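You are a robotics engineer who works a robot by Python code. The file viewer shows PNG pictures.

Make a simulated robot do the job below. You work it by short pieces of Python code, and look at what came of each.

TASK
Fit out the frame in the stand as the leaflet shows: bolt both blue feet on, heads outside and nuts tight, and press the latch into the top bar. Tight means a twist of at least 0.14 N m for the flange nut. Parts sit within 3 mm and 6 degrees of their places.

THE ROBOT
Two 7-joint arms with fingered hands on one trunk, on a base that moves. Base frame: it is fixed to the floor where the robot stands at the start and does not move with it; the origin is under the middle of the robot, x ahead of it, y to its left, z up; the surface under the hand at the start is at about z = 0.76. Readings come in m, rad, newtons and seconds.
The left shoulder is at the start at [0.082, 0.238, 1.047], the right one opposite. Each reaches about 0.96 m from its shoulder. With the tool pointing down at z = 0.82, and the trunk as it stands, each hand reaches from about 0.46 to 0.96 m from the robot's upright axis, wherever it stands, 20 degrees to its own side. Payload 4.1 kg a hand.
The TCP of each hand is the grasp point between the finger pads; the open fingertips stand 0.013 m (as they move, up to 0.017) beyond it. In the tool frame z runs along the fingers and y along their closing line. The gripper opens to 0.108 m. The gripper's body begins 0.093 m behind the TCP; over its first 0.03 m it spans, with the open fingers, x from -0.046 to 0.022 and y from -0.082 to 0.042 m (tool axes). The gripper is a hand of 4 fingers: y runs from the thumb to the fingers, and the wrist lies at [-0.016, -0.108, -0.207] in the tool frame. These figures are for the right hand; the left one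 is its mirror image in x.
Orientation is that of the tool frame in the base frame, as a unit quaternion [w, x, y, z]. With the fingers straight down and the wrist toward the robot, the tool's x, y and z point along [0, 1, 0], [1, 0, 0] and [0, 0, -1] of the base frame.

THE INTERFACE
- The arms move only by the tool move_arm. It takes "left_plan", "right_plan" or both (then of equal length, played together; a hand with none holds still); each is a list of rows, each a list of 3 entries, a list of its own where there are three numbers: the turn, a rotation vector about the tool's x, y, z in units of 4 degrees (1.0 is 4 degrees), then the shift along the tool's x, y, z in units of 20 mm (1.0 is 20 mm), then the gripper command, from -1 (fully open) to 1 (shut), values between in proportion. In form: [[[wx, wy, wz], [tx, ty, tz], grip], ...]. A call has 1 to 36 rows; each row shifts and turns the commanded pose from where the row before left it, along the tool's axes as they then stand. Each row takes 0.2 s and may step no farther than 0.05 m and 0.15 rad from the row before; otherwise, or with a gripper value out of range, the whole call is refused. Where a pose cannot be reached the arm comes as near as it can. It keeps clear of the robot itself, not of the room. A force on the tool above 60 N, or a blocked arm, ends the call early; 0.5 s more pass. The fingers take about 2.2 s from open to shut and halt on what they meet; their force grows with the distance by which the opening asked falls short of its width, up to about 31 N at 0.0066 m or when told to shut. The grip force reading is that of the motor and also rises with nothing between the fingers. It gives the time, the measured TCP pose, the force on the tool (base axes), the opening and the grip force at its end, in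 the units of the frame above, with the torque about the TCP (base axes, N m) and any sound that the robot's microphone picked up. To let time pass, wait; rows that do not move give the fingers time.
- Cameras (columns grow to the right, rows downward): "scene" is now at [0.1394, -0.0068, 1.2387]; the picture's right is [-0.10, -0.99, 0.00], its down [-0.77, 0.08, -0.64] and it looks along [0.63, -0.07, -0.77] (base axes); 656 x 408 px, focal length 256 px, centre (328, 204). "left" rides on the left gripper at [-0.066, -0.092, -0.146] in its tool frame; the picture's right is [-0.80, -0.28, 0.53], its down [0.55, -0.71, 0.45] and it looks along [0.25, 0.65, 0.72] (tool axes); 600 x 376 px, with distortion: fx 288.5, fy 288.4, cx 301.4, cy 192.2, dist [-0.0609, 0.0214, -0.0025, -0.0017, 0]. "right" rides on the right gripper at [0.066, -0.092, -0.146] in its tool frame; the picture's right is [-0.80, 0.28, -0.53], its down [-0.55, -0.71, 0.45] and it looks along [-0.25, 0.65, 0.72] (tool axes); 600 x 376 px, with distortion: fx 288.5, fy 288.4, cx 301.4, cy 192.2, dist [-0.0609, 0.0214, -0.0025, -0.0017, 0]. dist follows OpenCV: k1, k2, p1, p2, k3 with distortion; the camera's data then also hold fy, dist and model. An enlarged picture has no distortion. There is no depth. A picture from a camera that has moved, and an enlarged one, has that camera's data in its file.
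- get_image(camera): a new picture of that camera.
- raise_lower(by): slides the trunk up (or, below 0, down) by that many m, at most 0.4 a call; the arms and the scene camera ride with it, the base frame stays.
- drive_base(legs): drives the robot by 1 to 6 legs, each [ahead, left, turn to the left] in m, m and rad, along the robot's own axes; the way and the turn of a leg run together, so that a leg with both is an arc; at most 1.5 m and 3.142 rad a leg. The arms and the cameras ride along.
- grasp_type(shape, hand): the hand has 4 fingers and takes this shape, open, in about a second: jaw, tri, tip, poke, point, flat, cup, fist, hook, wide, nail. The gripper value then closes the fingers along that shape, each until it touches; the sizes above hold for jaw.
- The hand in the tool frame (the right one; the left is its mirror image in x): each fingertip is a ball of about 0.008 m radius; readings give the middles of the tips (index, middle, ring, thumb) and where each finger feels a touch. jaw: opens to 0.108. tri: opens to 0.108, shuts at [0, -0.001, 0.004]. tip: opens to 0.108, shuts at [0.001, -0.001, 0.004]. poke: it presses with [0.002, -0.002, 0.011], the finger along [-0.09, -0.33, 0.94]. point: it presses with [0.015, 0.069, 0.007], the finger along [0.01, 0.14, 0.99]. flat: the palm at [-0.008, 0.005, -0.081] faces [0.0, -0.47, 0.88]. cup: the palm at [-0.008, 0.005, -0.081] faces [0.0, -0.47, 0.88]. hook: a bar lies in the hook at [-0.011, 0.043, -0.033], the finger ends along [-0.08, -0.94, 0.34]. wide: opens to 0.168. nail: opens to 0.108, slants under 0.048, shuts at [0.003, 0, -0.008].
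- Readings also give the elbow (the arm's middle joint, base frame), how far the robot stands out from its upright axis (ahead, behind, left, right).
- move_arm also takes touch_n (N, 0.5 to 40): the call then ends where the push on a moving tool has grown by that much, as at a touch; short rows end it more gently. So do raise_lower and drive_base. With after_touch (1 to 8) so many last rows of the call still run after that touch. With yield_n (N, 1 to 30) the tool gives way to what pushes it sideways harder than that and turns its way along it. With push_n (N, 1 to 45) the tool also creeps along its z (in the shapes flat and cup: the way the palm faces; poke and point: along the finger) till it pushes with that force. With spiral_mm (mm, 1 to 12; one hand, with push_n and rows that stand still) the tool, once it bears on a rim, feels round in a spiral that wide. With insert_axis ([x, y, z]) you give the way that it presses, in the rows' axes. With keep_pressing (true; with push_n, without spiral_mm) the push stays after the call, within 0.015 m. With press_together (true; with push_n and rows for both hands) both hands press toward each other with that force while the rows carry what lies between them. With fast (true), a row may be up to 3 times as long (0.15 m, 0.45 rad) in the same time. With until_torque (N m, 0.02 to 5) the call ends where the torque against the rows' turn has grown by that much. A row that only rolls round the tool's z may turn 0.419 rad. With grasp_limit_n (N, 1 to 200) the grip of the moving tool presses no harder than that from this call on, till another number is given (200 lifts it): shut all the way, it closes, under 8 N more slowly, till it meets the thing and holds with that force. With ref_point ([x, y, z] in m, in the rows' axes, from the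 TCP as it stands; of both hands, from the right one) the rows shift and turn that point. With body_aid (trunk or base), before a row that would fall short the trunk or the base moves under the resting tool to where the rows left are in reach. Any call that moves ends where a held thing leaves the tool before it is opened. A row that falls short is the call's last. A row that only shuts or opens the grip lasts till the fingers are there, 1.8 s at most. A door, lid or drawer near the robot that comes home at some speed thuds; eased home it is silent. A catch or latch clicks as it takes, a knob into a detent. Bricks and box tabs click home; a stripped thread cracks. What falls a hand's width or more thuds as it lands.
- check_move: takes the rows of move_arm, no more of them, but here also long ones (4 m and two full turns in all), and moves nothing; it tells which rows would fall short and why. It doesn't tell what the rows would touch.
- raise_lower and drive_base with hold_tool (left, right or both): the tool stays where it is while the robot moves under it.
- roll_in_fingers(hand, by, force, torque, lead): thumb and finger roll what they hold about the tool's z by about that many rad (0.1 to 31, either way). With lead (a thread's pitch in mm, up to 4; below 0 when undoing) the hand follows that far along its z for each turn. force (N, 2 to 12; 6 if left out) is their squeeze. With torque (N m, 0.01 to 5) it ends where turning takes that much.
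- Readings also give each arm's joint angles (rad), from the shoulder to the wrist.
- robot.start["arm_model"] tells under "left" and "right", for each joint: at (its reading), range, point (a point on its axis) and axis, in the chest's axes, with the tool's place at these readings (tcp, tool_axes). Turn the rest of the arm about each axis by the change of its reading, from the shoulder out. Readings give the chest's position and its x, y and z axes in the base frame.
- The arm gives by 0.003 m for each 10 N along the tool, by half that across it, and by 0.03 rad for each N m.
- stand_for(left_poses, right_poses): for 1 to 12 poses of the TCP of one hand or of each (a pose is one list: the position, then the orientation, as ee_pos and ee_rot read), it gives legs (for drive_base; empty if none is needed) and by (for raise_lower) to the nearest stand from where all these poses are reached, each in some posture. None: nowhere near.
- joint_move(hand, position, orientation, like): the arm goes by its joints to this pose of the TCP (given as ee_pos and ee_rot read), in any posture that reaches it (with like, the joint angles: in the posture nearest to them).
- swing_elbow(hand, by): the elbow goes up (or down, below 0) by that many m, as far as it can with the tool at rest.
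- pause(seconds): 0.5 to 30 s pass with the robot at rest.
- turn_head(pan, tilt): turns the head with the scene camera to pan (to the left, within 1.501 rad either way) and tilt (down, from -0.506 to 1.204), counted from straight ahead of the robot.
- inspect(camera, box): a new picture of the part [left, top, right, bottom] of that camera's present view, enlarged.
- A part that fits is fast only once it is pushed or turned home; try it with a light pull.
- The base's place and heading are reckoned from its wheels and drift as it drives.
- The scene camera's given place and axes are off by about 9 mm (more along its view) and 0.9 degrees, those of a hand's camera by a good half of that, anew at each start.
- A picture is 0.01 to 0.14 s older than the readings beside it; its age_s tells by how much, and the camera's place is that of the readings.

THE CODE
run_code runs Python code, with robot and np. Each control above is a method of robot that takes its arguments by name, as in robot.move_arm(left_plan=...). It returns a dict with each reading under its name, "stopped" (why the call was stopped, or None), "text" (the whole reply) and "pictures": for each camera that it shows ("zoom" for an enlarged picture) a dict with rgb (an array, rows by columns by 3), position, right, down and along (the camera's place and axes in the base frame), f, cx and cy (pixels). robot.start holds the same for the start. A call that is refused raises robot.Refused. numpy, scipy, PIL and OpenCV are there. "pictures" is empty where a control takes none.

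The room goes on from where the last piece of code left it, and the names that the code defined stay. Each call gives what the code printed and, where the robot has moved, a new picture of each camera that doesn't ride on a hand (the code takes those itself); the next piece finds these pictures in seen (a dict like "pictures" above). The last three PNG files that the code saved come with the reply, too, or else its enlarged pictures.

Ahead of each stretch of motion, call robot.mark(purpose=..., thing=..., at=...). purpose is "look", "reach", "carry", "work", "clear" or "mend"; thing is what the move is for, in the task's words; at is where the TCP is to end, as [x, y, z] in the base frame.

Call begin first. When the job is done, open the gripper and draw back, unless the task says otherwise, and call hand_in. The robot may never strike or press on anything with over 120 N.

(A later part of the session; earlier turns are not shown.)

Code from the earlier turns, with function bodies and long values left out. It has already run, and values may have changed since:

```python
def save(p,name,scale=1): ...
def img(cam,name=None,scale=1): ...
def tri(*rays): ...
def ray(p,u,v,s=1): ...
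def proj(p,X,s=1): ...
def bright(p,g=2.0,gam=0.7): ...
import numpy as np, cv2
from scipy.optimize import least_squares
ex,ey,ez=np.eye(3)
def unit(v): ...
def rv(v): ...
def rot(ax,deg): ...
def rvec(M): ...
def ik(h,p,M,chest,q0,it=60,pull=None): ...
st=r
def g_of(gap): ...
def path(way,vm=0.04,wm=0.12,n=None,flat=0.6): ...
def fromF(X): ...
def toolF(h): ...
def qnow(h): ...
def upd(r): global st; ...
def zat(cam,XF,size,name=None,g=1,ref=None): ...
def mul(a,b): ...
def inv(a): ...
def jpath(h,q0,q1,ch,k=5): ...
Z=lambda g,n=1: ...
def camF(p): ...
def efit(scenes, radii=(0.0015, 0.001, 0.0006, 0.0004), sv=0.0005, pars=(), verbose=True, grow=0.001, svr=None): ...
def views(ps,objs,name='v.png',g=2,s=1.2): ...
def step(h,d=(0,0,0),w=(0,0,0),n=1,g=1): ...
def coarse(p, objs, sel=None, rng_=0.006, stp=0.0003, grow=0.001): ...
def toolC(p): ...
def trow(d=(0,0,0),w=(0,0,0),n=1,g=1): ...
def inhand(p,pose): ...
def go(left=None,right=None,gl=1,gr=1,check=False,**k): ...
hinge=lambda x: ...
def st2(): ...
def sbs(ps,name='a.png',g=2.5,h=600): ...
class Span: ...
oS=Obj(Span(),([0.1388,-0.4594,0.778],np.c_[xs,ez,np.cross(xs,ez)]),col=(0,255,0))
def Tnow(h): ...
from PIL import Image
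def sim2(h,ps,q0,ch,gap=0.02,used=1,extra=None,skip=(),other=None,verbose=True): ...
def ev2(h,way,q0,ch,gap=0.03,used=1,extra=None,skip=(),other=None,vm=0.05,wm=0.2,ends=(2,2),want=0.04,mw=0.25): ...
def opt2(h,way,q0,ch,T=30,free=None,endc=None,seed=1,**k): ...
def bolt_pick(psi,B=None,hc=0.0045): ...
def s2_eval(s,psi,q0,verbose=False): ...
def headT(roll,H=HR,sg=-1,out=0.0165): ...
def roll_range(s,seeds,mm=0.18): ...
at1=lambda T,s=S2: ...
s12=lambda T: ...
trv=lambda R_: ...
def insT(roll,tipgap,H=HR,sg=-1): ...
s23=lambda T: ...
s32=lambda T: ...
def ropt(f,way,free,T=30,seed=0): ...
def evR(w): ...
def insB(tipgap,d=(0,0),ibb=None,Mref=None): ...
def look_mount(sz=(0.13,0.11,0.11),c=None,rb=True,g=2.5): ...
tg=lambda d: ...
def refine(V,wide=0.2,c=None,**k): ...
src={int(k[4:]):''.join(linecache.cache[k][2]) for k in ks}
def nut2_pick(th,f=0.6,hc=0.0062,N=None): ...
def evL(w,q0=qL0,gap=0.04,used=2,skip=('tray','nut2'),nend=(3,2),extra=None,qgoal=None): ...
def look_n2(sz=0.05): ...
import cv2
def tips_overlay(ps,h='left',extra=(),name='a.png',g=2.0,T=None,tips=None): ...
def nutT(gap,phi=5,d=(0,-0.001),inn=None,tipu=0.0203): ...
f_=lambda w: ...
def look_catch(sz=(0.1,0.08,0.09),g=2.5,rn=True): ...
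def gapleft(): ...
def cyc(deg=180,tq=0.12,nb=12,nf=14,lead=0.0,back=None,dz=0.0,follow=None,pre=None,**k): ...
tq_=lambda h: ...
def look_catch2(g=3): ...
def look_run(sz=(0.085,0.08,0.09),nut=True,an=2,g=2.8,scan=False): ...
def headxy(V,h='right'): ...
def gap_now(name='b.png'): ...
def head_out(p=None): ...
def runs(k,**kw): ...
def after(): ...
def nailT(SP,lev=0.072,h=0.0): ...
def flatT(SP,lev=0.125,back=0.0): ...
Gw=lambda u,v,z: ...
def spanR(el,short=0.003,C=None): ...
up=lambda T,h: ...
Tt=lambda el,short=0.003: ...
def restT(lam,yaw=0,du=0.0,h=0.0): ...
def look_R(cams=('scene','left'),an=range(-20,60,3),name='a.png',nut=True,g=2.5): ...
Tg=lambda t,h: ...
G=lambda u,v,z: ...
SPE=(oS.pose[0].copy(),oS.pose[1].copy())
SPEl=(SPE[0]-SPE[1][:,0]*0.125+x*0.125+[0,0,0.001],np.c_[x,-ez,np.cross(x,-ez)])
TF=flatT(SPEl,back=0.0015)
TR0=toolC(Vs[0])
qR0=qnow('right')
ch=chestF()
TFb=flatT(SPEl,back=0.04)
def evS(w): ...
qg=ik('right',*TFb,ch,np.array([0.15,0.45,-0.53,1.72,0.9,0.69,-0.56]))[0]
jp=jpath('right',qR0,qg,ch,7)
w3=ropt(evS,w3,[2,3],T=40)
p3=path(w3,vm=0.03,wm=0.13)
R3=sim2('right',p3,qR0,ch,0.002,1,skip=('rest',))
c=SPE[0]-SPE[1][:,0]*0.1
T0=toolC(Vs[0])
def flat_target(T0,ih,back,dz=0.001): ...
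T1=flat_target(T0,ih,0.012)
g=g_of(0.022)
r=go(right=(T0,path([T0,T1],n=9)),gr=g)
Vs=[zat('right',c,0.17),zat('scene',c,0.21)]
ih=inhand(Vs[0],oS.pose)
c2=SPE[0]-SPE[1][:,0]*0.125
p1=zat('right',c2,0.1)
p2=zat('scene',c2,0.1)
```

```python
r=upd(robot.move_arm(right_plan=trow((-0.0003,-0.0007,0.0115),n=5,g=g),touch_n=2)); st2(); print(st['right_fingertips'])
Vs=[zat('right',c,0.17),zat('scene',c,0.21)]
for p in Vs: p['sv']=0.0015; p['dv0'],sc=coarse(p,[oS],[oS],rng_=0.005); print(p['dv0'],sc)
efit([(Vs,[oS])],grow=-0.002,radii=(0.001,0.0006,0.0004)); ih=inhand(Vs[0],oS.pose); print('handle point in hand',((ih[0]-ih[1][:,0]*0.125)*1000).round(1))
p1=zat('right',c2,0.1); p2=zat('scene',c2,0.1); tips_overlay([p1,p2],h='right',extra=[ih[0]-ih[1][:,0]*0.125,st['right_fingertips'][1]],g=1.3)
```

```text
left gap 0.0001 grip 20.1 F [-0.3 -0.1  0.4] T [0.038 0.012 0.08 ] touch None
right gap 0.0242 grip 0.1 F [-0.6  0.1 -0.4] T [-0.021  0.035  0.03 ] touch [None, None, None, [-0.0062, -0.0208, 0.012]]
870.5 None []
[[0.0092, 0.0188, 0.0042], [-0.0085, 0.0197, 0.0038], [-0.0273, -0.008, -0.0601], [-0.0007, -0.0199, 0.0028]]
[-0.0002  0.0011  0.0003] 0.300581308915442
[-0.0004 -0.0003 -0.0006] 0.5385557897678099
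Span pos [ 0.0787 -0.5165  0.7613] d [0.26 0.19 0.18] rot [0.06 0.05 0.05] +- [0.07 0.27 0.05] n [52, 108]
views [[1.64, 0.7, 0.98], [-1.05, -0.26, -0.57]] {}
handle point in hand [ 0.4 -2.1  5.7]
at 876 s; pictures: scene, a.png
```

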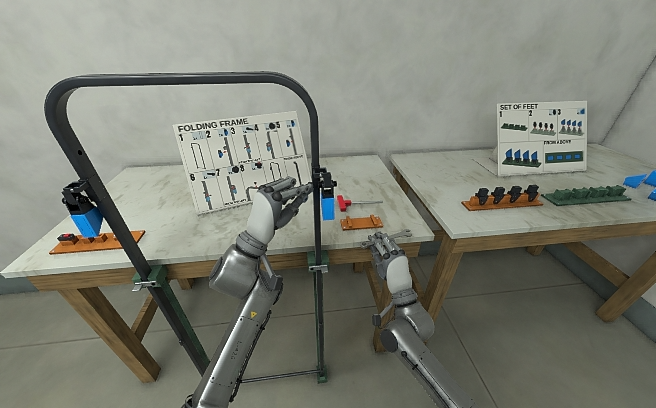

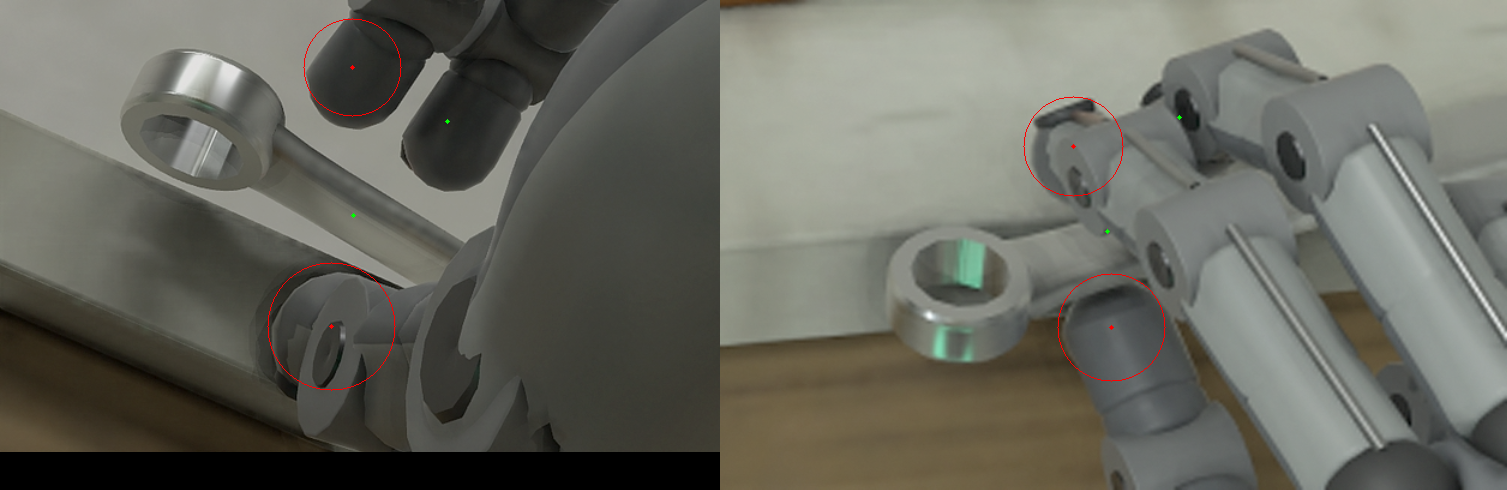

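```python
r=upd(robot.move_arm(right_plan=Z(1,2),grasp_limit_n=28)); st2(); print(st['right_fingertips'])
Vs=[zat('right',c,0.17),zat('scene',c,0.21)]; oS.sr=0.04; oS.sp=0.002
for p in Vs: p['sv']=0.0015; p['dv0'],sc=coarse(p,[oS],[oS],rng_=0.005); print(p['dv0'],sc)
efit([(Vs,[oS])],grow=-0.002,radii=(0.001,0.0006,0.0004)); ih=inhand(Vs[0],oS.pose); print('handle point in hand',((ih[0]-ih[1][:,0]*0.125)*1000).round(1),ih[1].round(3)); views(Vs,[oS],'a.png',g=1.3,s=1.1)
```

```text
left gap 0.0001 grip 20.1 F [0.1 0.6 0.7] T [ 0.009 -0.029  0.03 ] touch None
right gap 0.0 grip 25.7 F [-0.5 -0.1  0.4] T [0.064 0.03  0.01 ] touch [[0.0116, 0.0013, 0.0042], [-0.0079, 0.0024, 0.0037], None, [0.0012, -0.0035, 0.0028]]
879.7 None []
[[0.0115, 0.0062, 0.0037], [-0.0081, 0.006, 0.0037], [-0.0273, -0.0082, -0.0638], [0.0011, -0.0074, 0.0031]]
[-0.0017  0.0011  0.0021] 0.28655615607430135
[-0.0001 -0.0001 -0.0001] 0.48020167863702884
Span pos [ 0.0786 -0.516   0.7622] d [-0.1   0.48  0.93] rot [-0.28  1.8   0.11] +- [0.08 0.29 0.07] n [60, 105]
views [[0.34, 0.53, 1.13], [-0.4, -0.27, -0.61]] {}
handle point in hand [ 0.7 -2.   4.3] [[-1.    -0.009  0.007]
 [ 0.009 -1.    -0.03 ]
 [ 0.007 -0.03   1.   ]]
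at 880 s; pictures: scene, a.png
```

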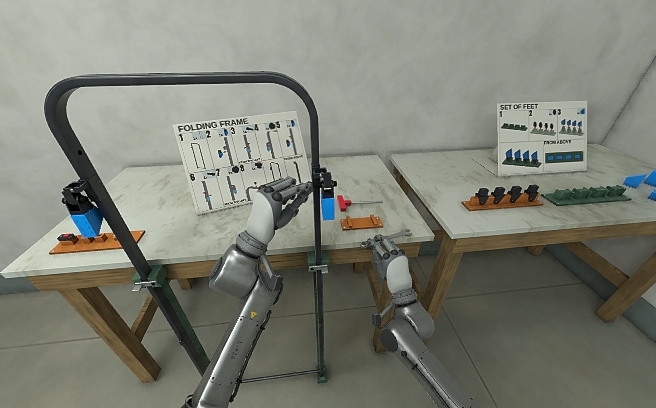

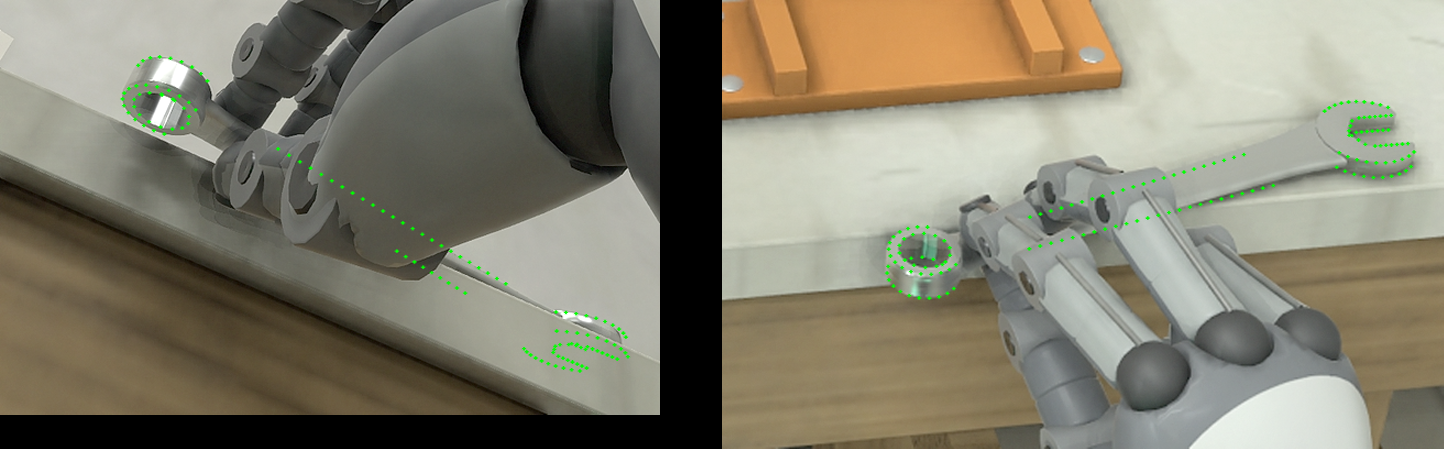

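```python
robot.mark(purpose='carry',thing='spanner',at=fromF(Tt(15,0.03)[0]).tolist())
r=upd(robot.move_arm(right_plan=step('right',[-0.001,0,0.004],n=1)+step('right',[-0.001,0,0.018],n=3)+Z(1,2))); st2()
def fit_span(cams=('right','scene'),size=0.21,O=None,name='a.png',g=1.3,rec=0.004):
    O=[oS] if O is None else O; T=Tnow('right'); oS.pose=mul(T,fit_span.ih); c=oS.pose[0]-oS.pose[1][:,0]*0.075; Vs=[zat(k,c,size) for k in cams]; oS.sp=0.002; oS.sr=0.04
    for p in Vs: p['sv']=0.0015; p['dv0'],sc=coarse(p,O,[oS],rng_=rec)
    efit([(Vs,O)],grow=-0.002,radii=(0.0012,0.0008,0.0005,0.0004),verbose=False); views(Vs,O,name,g=g,s=1.1); ih=inhand(Vs[0],oS.pose); fit_span.ih=ih
    print('handle point in hand',((ih[0]-ih[1][:,0]*0.125)*1000).round(1),'jaw',(ih[0]*1000).round(1),'axis',ih[1][:,0].round(3),'normal',ih[1][:,1].round(3)); return Vs
fit_span.ih=ih; Vs=fit_span()
```

```text
left gap 0.0001 grip 20.1 F [ 0.4 -0.1 -0.1] T [0.029 0.009 0.   ] touch None
right gap 0.0 grip 28.0 F [ 0.7 -0.3 -0.2] T [-0.035 -0.021 -0.04 ] touch [[0.008, 0.0024, 0.0044], [-0.0109, -0.0004, 0.0028], None, [-0.0006, -0.0029, 0.003]]
882.0 None []
handle point in hand [ 0.6 -3.1  5.4] jaw [-124.4   -2.5    5.6] axis [-1.     0.005  0.002] normal [-0.005 -0.999 -0.039]
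at 885 s; pictures: scene, a.png
```

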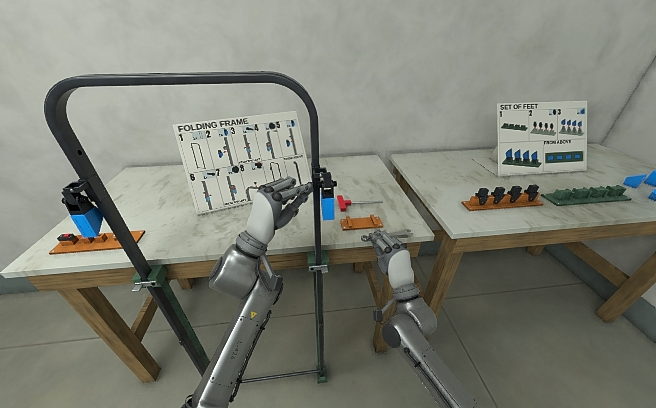

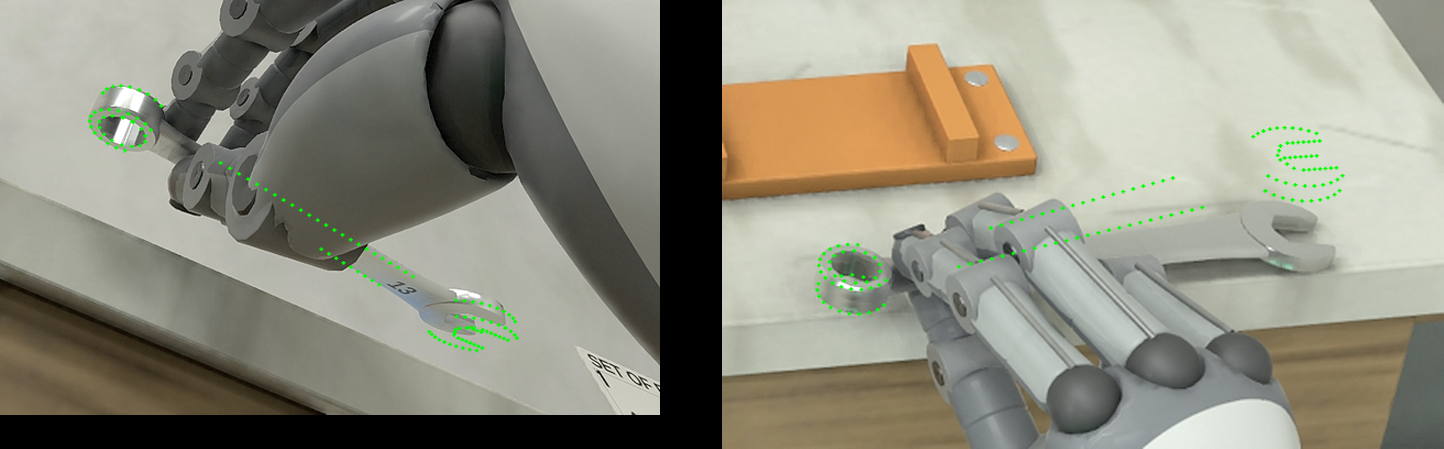

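```python
def scan_span(Vs,yaws=(0,),pitches=(0,),rolls=(0,),O=None,g=1.3,name='a.png'):
    O=[oS] if O is None else O; T=toolC(Vs[0]); S0=mul(T,fit_span.ih); pv=S0[0]-S0[1][:,0]*0.125; best=None
    for a in yaws:
      for b in pitches:
        for c_ in rolls:
            M=S0[1]@rot(ez,a)@rot(ey,b)@rot(ex,c_); oS.pose=(pv+M[:,0]*0.125,M); oS.sp=0.004; oS.sr=0.06
            for p in Vs: p['sv']=0.001; p.pop('dv',None); p['dv0']=p.get('dvk',np.zeros(3))
            efit([(Vs,O)],grow=-0.003,radii=(0.003,0.0015,0.0008),verbose=False); sc=sum(np.nan_to_num(coarse(p,O,[oS],rng_=0.0015)[1]) for p in Vs)
            if best is None or sc>best[0]: best=(sc,oS.pose,(a,b,c_))
    oS.pose=best[1]; efit([(Vs,O)],grow=-0.003,radii=(0.001,0.0006,0.0004),verbose=False); views(Vs,O,name,g=g,s=1.1); ih=inhand(Vs[0],oS.pose); fit_span.ih=ih
    print(best[0],best[2],'handle point in hand',((ih[0]-ih[1][:,0]*0.125)*1000).round(1),'jaw',(ih[0]*1000).round(1),'axis',ih[1][:,0].round(3),'normal',ih[1][:,1].round(3),'jaw at',oS.pose[0].round(4))
scan_span(Vs,yaws=(4,6,8,10),pitches=(0,3,6))
```

```text
0.733544306870491 (8, 3, 0) handle point in hand [-0.2 -5.6  5.8] jaw [-123.8  -23.5   -0.4] axis [-0.988 -0.143 -0.05 ] normal [ 0.144 -0.989 -0.02 ] jaw at [ 0.0727 -0.5184  0.7613]
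at 885 s; pictures: a.png
```

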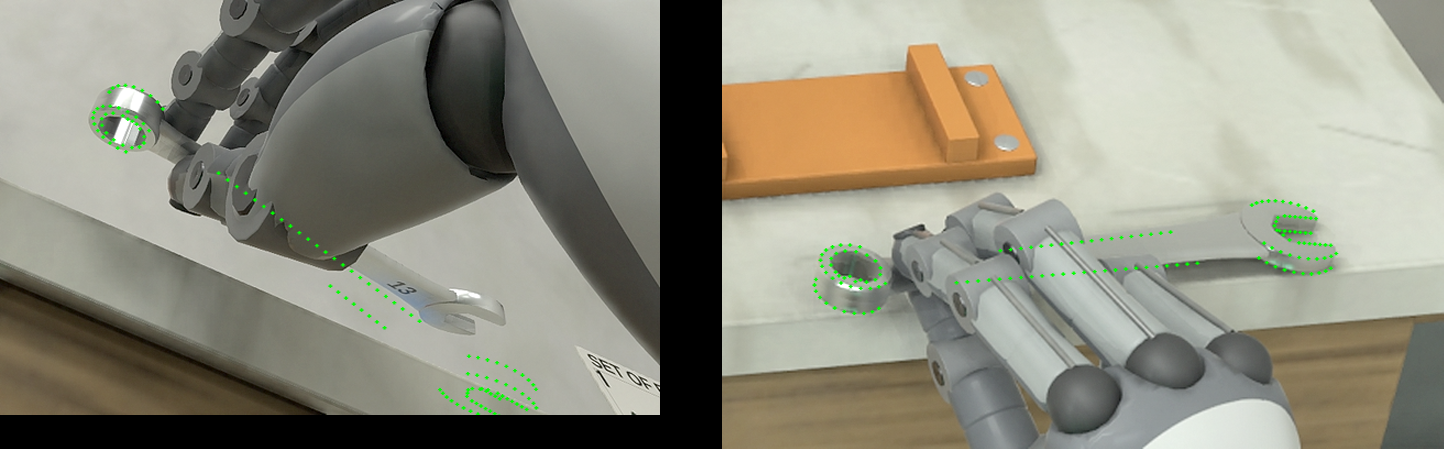

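```python
J=tri(ray(camF(Vs[0]),466/1.1,314/1.1),ray(camF(Vs[1]),(1296-722)/1.1,238/1.1)); print(J)
J=J[0] if isinstance(J,tuple) else J
Rg=oS.pose[0]-oS.pose[1][:,0]*0.151; x=unit(J-Rg); y=unit(-ez+x*x[2]); fit_span.ih=mul(inv(toolC(Vs[0])),(Rg+x*0.151,np.c_[x,y,np.cross(x,y)]))
scan_span(Vs,yaws=(-1,0,1),pitches=(-1,0,1),rolls=(0,)); st2()
```

```text
(array([ 0.0583, -0.5047,  0.7773]), array([0.0053, 0.0053]))
0.4979365925224427 (1, 0, 0) handle point in hand [ 0.4 -4.1  2.9] jaw [-123.1  -12.1  -14.8] axis [-0.988 -0.064 -0.141] normal [ 0.07  -0.997 -0.033] jaw at [ 0.0586 -0.521   0.7732]
left gap 0.0001 grip 20.1 F [ 0.4 -0.1 -0.1] T [0.029 0.009 0.   ] touch None
right gap 0.0 grip 28.0 F [ 0.7 -0.3 -0.2] T [-0.035 -0.021 -0.04 ] touch [[0.008, 0.0024, 0.0044], [-0.0109, -0.0004, 0.0028], None, [-0.0006, -0.0029, 0.003]]
882.0 None []
at 885 s; pictures: a.png
```

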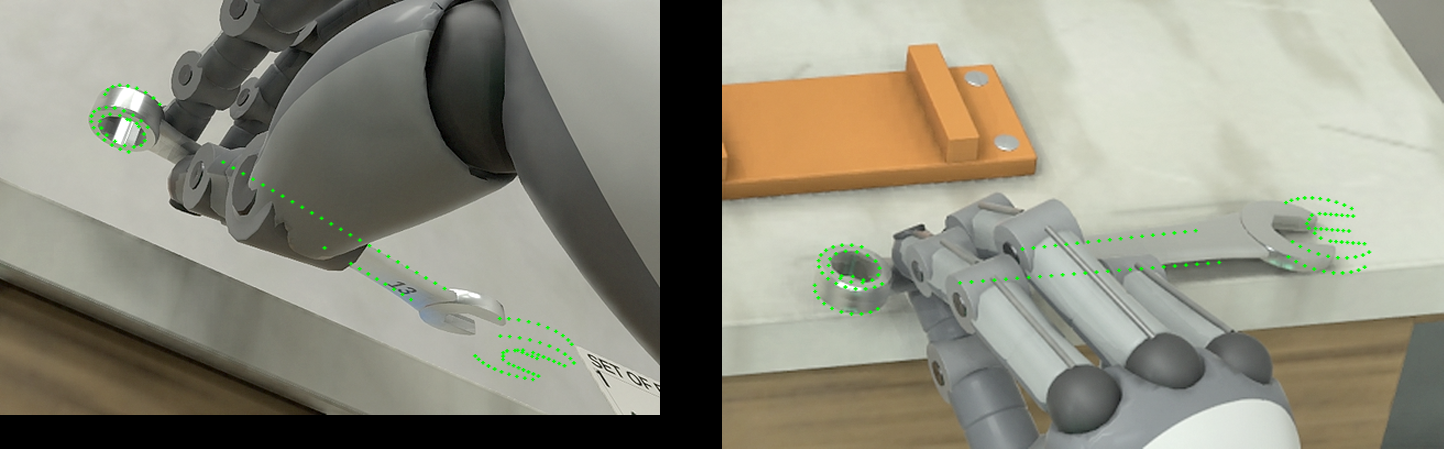

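```python
import inspect as _i
T=Tnow('right'); print(T[0].round(4), T[1].round(3))
print(fit_span.ih)
for k in ['right_opening','right_grip_force','right_fingertips','right_touch','right_force']:
    print(k, st.get(k))
print([k for k in st.keys()])
Vr=zat('right',T[0]+np.array([0,-0.06,0]),0.26); Vsn=zat('scene',T[0]+np.array([0,-0.06,0]),0.26)
save(bright(Vr,1.3),'a.png',2); save(bright(Vsn,1.3),'b.png',2)
p=img('scene'); save(p['rgb'],'c.png',2)
for i in range(len(src)):
    if 'def efit' in src[i] or 'def coarse' in src[i] or 'class Obj' in src[i] or 'def views' in src[i] or 'oS=' in src[i]: print(i, len(src[i]))
```

```text
[ 0.0452 -0.3976  0.7858] [[-0.226  0.005  0.974]
 [ 0.974 -0.005  0.226]
 [ 0.005  1.    -0.004]]
(array([-0.1231, -0.0121, -0.0148]), array([[-0.9879,  0.0698, -0.1386],
       [-0.0645, -0.997 , -0.0423],
       [-0.1412, -0.0328,  0.9894]]))
right_opening None
right_grip_force 28.0
right_fingertips [[0.0073, 0.0085, 0.0042], [-0.0116, 0.0055, 0.0027], [-0.0272, -0.0041, -0.0715], [0.0011, -0.0074, 0.0031]]
right_touch [[0.008, 0.0024, 0.0044], [-0.0109, -0.0004, 0.0028], None, [-0.0006, -0.0029, 0.003]]
right_force [0.6, -0.5, -0.2]
['stopped', 'text', 't', 'left_ee_pos', 'left_ee_rot', 'left_force', 'left_mean force', 'left_torque', 'left_finger_gap', 'left_grip_force', 'left_shape', 'left_fingertips', 'left_joint angles', 'left_elbow', 'right_ee_pos', 'right_ee_rot', 'right_force', 'right_mean force', 'right_torque', 'right_finger_gap', 'right_grip_force', 'right_shape', 'right_fingertips', 'right_touch', 'right_joint angles', 'right_elbow', "right joints allow a turn about the tool's z of", 'trunk travel left (down, up)', 'robot x, y, heading', 'stands out', 'chest position', 'chest axes', 'head pan, tilt', 'pictures']
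52 12632
63 2127
178 1962
at 891 s; pictures: a.png, b.png, c.png
```

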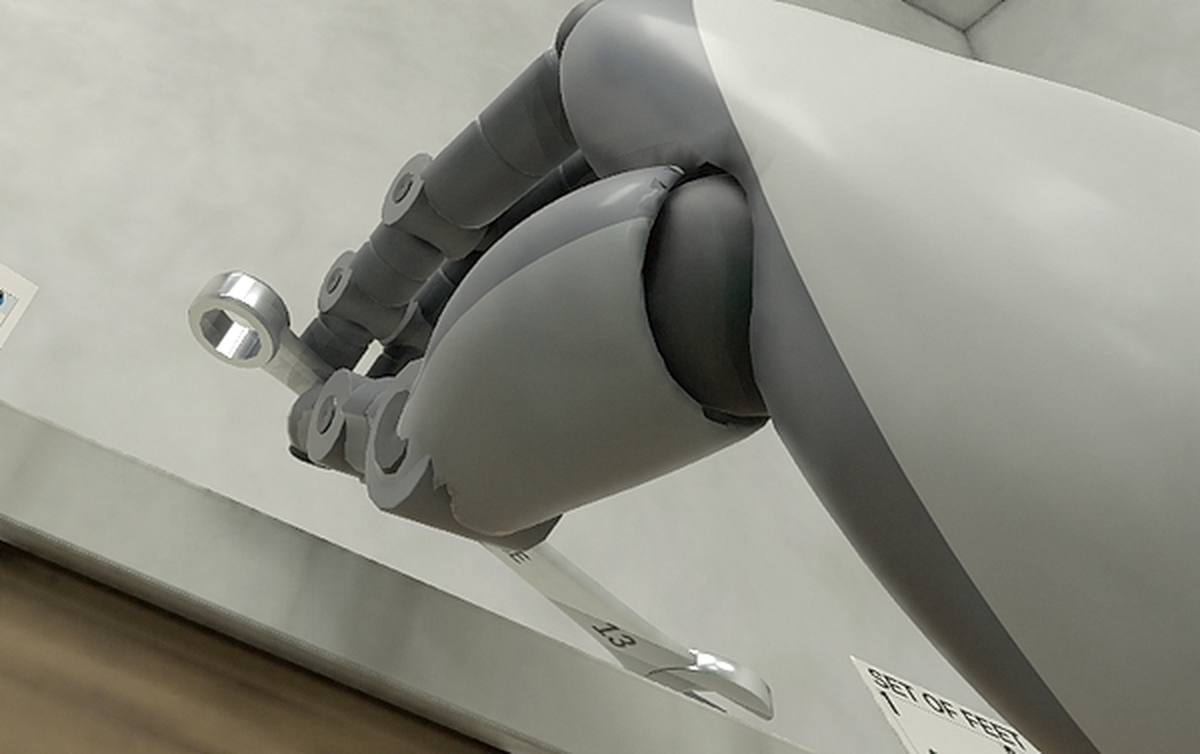

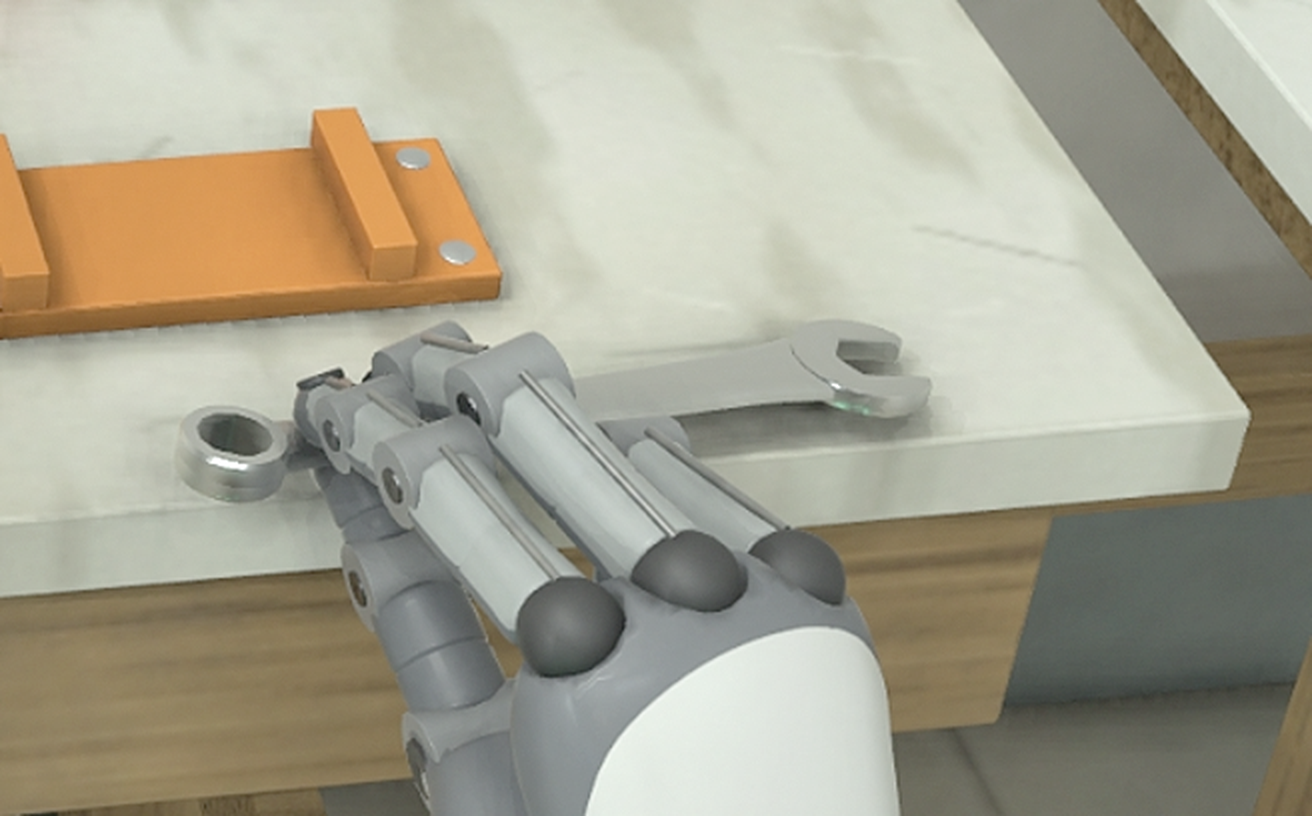

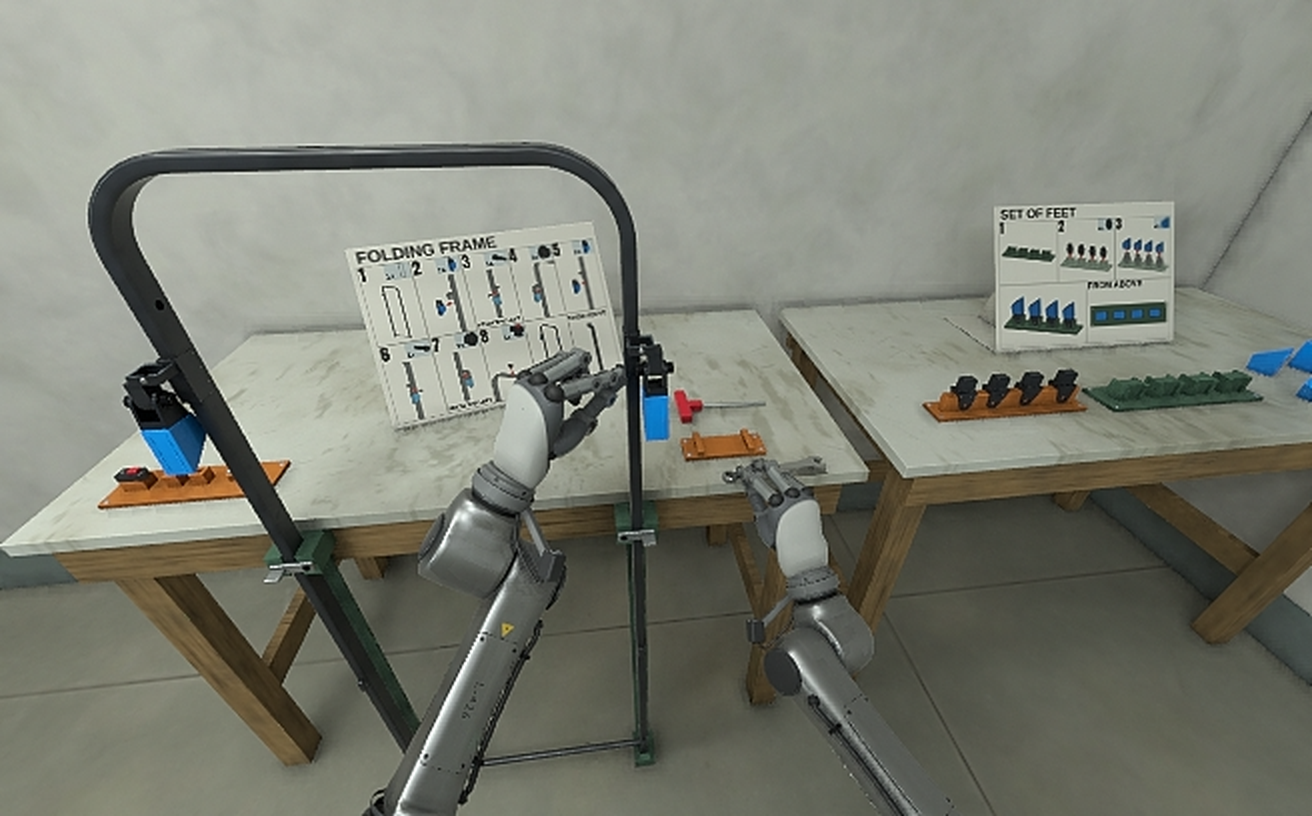

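```python
J0=np.array([0.066,-0.520,0.768]); R0=np.array([0.042,-0.372,0.787])
A=[zat('right',J0,0.09),zat('scene',J0,0.09),zat('right',R0,0.07),zat('scene',R0,0.07)]
ims=[cv2.resize(bright(p,1.2),None,fx=1.2,fy=1.2,interpolation=cv2.INTER_CUBIC) for p in A]
print([i.shape for i in ims])
save(bright(A[0],1.2),'a.png',2); save(bright(A[1],1.2),'b.png',2); sbs if False else None
H_=max(i.shape[0] for i in ims[2:]); Image.fromarray(np.hstack([np.pad(i,((0,H_-i.shape[0]),(0,0),(0,0))) for i in ims[2:]]).astype(np.uint8)).save('c.png')
print(Span.par)
```

```text
[(452, 720, 3), (490, 787, 3), (452, 720, 3), (490, 787, 3)]
{'th': 2.8, 'hw': np.float64(6.838134908136119), 'rh': np.float64(14.769992249271185), 'ch': np.float64(-1.4004972776580626), 'tip': np.float64(10.19985817802293), 'L': np.float64(150.96010864070576), 'rr': np.float64(10.17134353456225), 'tr': np.float64(4.480831581221566), 'w0': 5.8, 'w1': np.float64(7.968334820329738), 'tb': 2.0, 'ja': 15.0}
at 897 s; pictures: a.png, b.png, c.png
```

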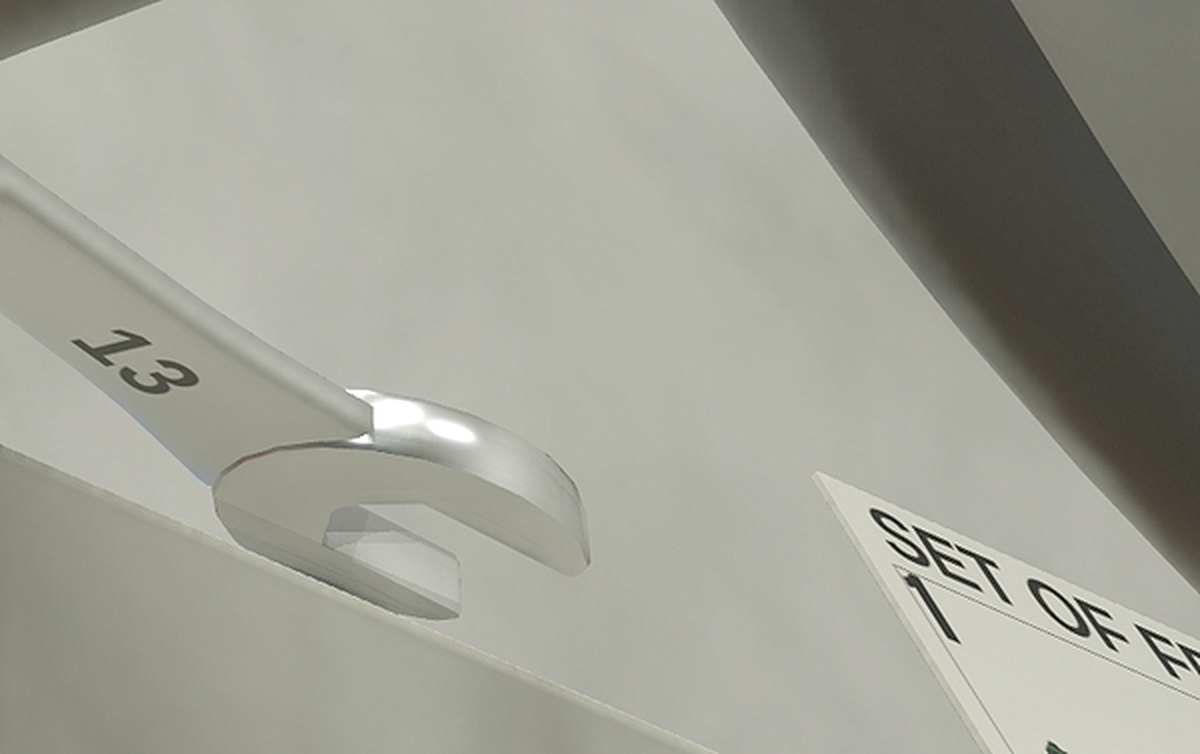

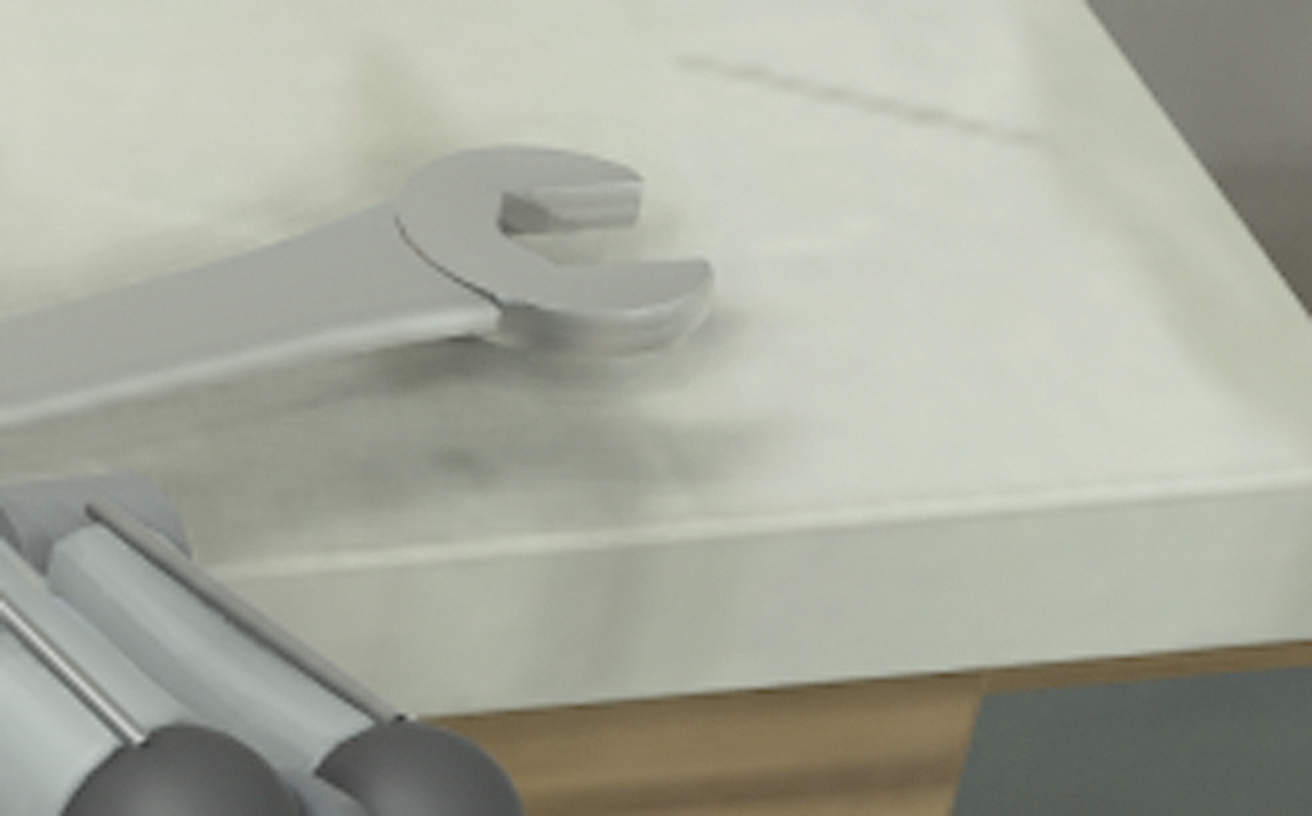

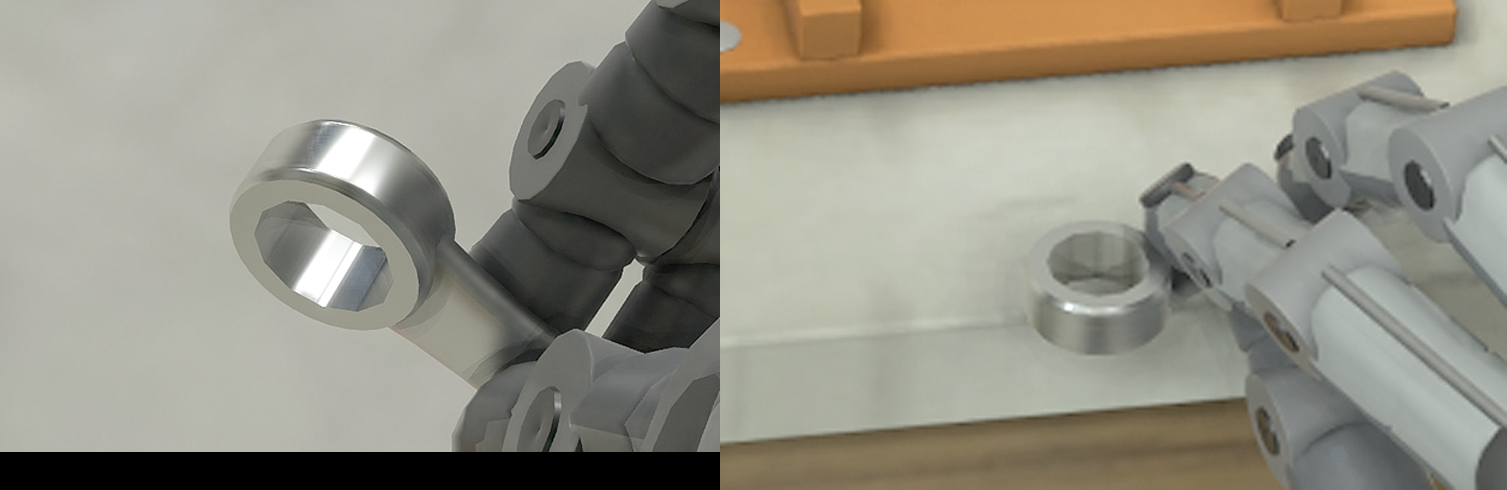

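```python
v,d_,e_,J_=oS.m.geo(Span.par)
def P3(q,y): return np.array([q[0],y,q[1]])
th=v['th']
obs=[(1,P3(J_[2],-th),(502,232),2),(1,P3(J_[1],-th),(500,192),2),(1,P3(J_[3],-th),(558,266),2),(1,P3(J_[0],-th),(640,181),2),(1,P3(J_[4],-th),(705,259),2),
     (0,P3(J_[2],th),(340,506),2),(0,P3(J_[3],th),(420,503),2),(0,P3(J_[1],th),(322,543),2),(0,P3(J_[0],th),(457,610),2),(0,P3(J_[4],th),(570,575),2),
     (2,P3((-v['L'],0),v['tr']),(322,254),1.2),(3,P3((-v['L'],0),-v['tr']),(377,262),1.2)]
Cs=[camF(p) for p in A]
S0=mul(T,fit_span.ih)
def resS(x,show=False):
    M=rv(x[3:6])@S0[1]; p=S0[0]+x[:3]; out=[]
    for j,X,uv,s in obs:
        Xw=p+M@X+(x[6:9] if j%2 else 0); z=(Xw-Cs[j]['position'])@Cs[j]['along']; r=(proj(Cs[j],Xw)[0]-np.array(uv)/s)*z/Cs[j]['f']*1000; out+=list(r)
        if show: print(j,r.round(2))
    return np.r_[out,x[6:9]/0.002*0.4]
s=least_squares(resS,np.zeros(9),x_scale=0.001); resS(s.x,True); print(s.x[6:9]*1000)
Sp=(S0[0]+s.x[:3],rv(s.x[3:6])@S0[1]); print(Sp[0].round(4),Sp[1].round(3)); ih=mul(inv(T),Sp); print(ih[0]*1000,ih[1].round(3),(ih[0]-ih[1][:,0]*0.125)*1000)
oS.pose=Sp
for j,p in enumerate(A): p['dv']=s.x[6:9] if j%2 else np.zeros(3)
views(A,[oS],'a.png',g=1.2,s=1.1)
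```

```text
1 [-0.96  0.21]
1 [-0.02  0.08]
1 [0.27 0.39]
1 [-0.08  0.09]
1 [-0.25 -0.02]
0 [-0.37 -0.1 ]
0 [ 0.81 -0.03]
0 [-0.17 -0.04]
0 [-0.11 -0.22]
0 [ 0.1  -0.34]
2 [-0.26  0.51]
3 [ 1.11 -0.52]
[-0.0567  1.7702  6.9629]
[ 0.0757 -0.5145  0.7724] [[ 0.279 -0.12   0.953]
 [-0.959  0.021  0.284]
 [-0.055 -0.993 -0.109]]
[-120.8757  -12.6914    3.3596] [[-0.997  0.043  0.06 ]
 [-0.049 -0.993 -0.106]
 [ 0.055 -0.108  0.993]] [ 3.7822 -6.5844 -3.5754]
at 897 s; pictures: a.png
```

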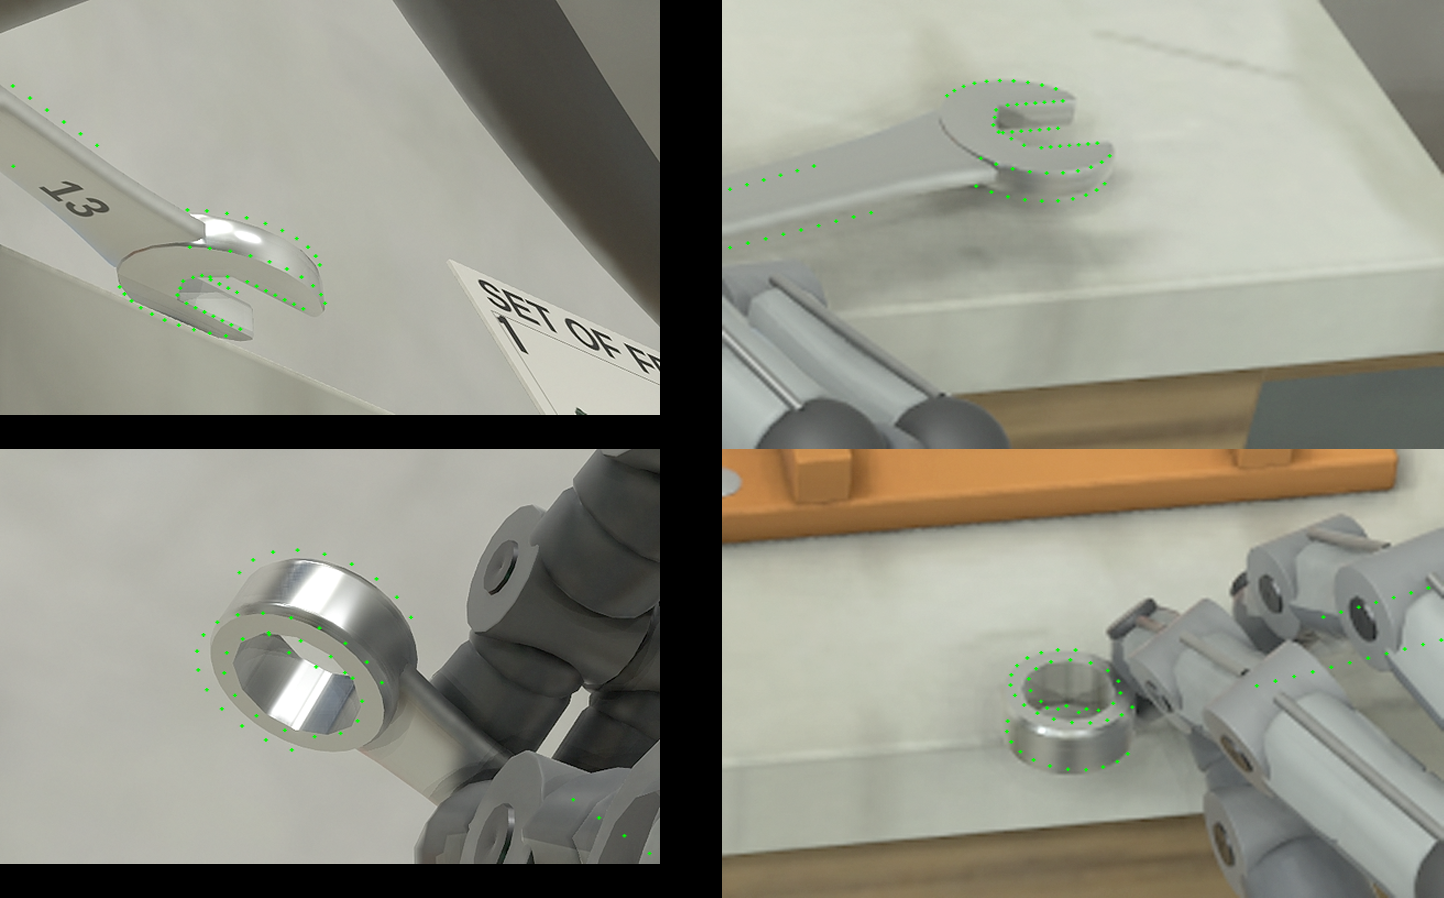

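```python
print(toolF('right')[0].round(4), T[0].round(4), np.degrees(rvec(toolF('right')[1].T@T[1])).round(2))
B=[zat('right',T[0],0.10),zat('scene',T[0],0.10)]
out=[]
for p in B:
    pc=camF(p); im=cv2.resize(bright(p,1.6),None,fx=1.2,fy=1.2).astype(np.uint8).copy()
    for t in st['right_fingertips']:
        X=T[0]+T[1]@np.array(t); uv=proj(pc,X)[0]*1.2; z=(X-pc['position'])@pc['along']; cv2.circle(im,(int(uv[0]),int(uv[1])),int(0.008/z*pc['f']*1.2),(255,0,0),1); cv2.circle(im,(int(uv[0]),int(uv[1])),2,(255,0,0),-1)
    out.append(im)
H_=max(i.shape[0] for i in out); Image.fromarray(np.hstack([np.pad(i,((0,H_-i.shape[0]),(0,0),(0,0))) for i in out])).save('a.png')
print(src[281]); print(src[280][:2500])
```

```text
[ 0.0436 -0.3976  0.787 ] [ 0.0452 -0.3976  0.7858] [-0.08 -0.03  0.04]

import linecache
N2=(oN2.pose[0].copy(),oN2.pose[1].copy())
ks=sorted([k for k in linecache.cache if str(k).startswith('code')],key=lambda k:int(k[4:])); print(len(ks),ks[0],ks[-1])
src={int(k[4:]):''.join(linecache.cache[k][2]) for k in ks}
for i,s_ in src.items():
    if 'nut_target' in s_ or 'nut_pick(' in s_ or 'cycle(' in s_: print(i,len(s_),end=' | ')


pN3=zat('scene',oN2.pose[0],0.05)
pN4=subpic(SNAP[16],oN2.pose[0],0.045); pN4.setdefault('cam','right')
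print(Nut.par)
Vn=[VN2[1],pN3,pN4]
sbs(Vn,'b.png',g=3,h=380)
N0=(oN2.pose[0].copy(),oN2.pose[1].copy()); resN=[]
for sp in range(0,60,10):
    oN2.pose=(N0[0],N0[1]@rot(ey,sp)); oN2.sp=0.002; oN2.sr=0.12
    for p in Vn: p['sv']=0.001; p['dv0'],sc=coarse(p,[oN2],[oN2],rng_=0.003)
    efit([(Vn,[oN2])],grow=-0.003,verbose=False); sc=[round(float(coarse(p,[oN2],[oN2],rng_=0.002)[1]),2) for p in Vn]
    resN.append((sum(sc),oN2.pose,[p['dv'] for p in Vn])); print(sp,sc,oN2.pose[0].round(4),oN2.pose[1][:,1].round(2),oN2.pose[1][:,0].round(2))
b=max(resN,key=lambda x:x[0]); oN2.pose=b[1]
for p,d in zip(Vn,b[2]): p['dv']=d
views(Vn,[oN2],'a.png',g=3,s=1.0)
at 900 s; pictures: a.png
```

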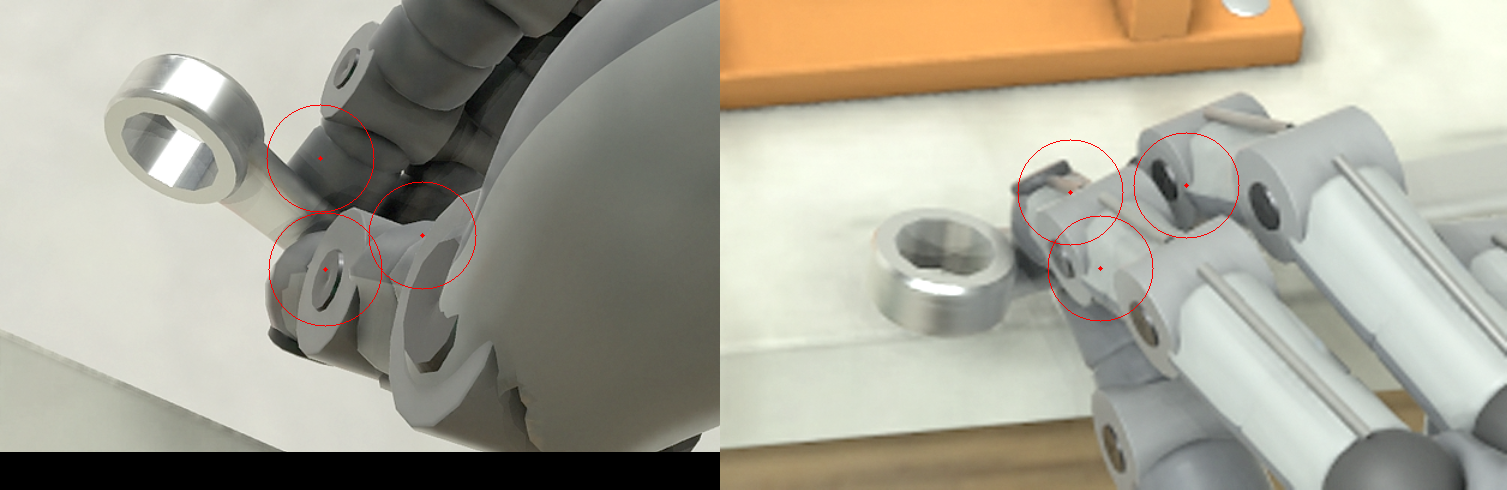

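```python
tc=[np.array(t) for t in st['right_touch'] if t is not None]; sg=[-1,-1,1]
def resS(x,show=False):
    M=rv(x[3:6])@S0[1]; p=S0[0]+x[:3]; out=[]
    for j,X,uv,s in obs:
        Xw=p+M@X+(x[6:9] if j%2 else x[9:12]); z=(Xw-Cs[j]['position'])@Cs[j]['along']; r=(proj(Cs[j],Xw)[0]-np.array(uv)/s)*z/Cs[j]['f']*1000; out+=list(r)
        if show: print(j,r.round(2))
    cs=[((T[0]+T[1]@t-p)@M)*1000 for t in tc]
    if show: print(np.round(cs,1))
    return np.r_[out,x[6:9]/0.005*0.4,x[9:12]/0.0015*0.4,[(c[1]-2*s_)*2 for c,s_ in zip(cs,sg)],[c[2]*0.1 for c in cs]]
s=least_squares(resS,np.zeros(12),x_scale=0.001); resS(s.x,True); print(s.x[6:]*1000)
Sp=(S0[0]+s.x[:3],rv(s.x[3:6])@S0[1]); print(Sp[0].round(4),Sp[1].round(3)); ih=mul(inv(T),Sp); print(ih[0]*1000,ih[1].round(3),(ih[0]-ih[1][:,0]*0.125)*1000)
oS.pose=Sp
for j,p in enumerate(A): p['dv']=s.x[6:9] if j%2 else s.x[9:12]
views(A,[oS],'a.png',g=1.2,s=1.1)
```

```text
1 [-0.84  0.13]
1 [ 0.11 -0.18]
1 [0.39 0.56]
1 [ 0.13 -0.01]
1 [-0.04  0.32]
0 [-0.47 -0.13]
0 [0.71 0.23]
0 [-0.29 -0.26]
0 [-0.26 -0.23]
0 [-0.01  0.13]
2 [0.34 0.04]
3 [ 0.27 -0.81]
[[-129.1   -3.     6. ]
 [-110.2   -1.     3.5]
 [-120.3    2.     4.5]]
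[-7.3303  4.1516  6.1066 -1.6571 -0.7475 -5.3261]
[ 0.0778 -0.5141  0.7778] [[ 0.28  -0.089  0.956]
 [-0.958  0.037  0.284]
 [-0.061 -0.995 -0.074]]
[-120.8964   -7.2684    5.4713] [[-0.997  0.051  0.06 ]
 [-0.055 -0.996 -0.071]
 [ 0.056 -0.074  0.996]] [ 3.7142 -0.3785 -1.5797]
at 900 s; pictures: a.png
```

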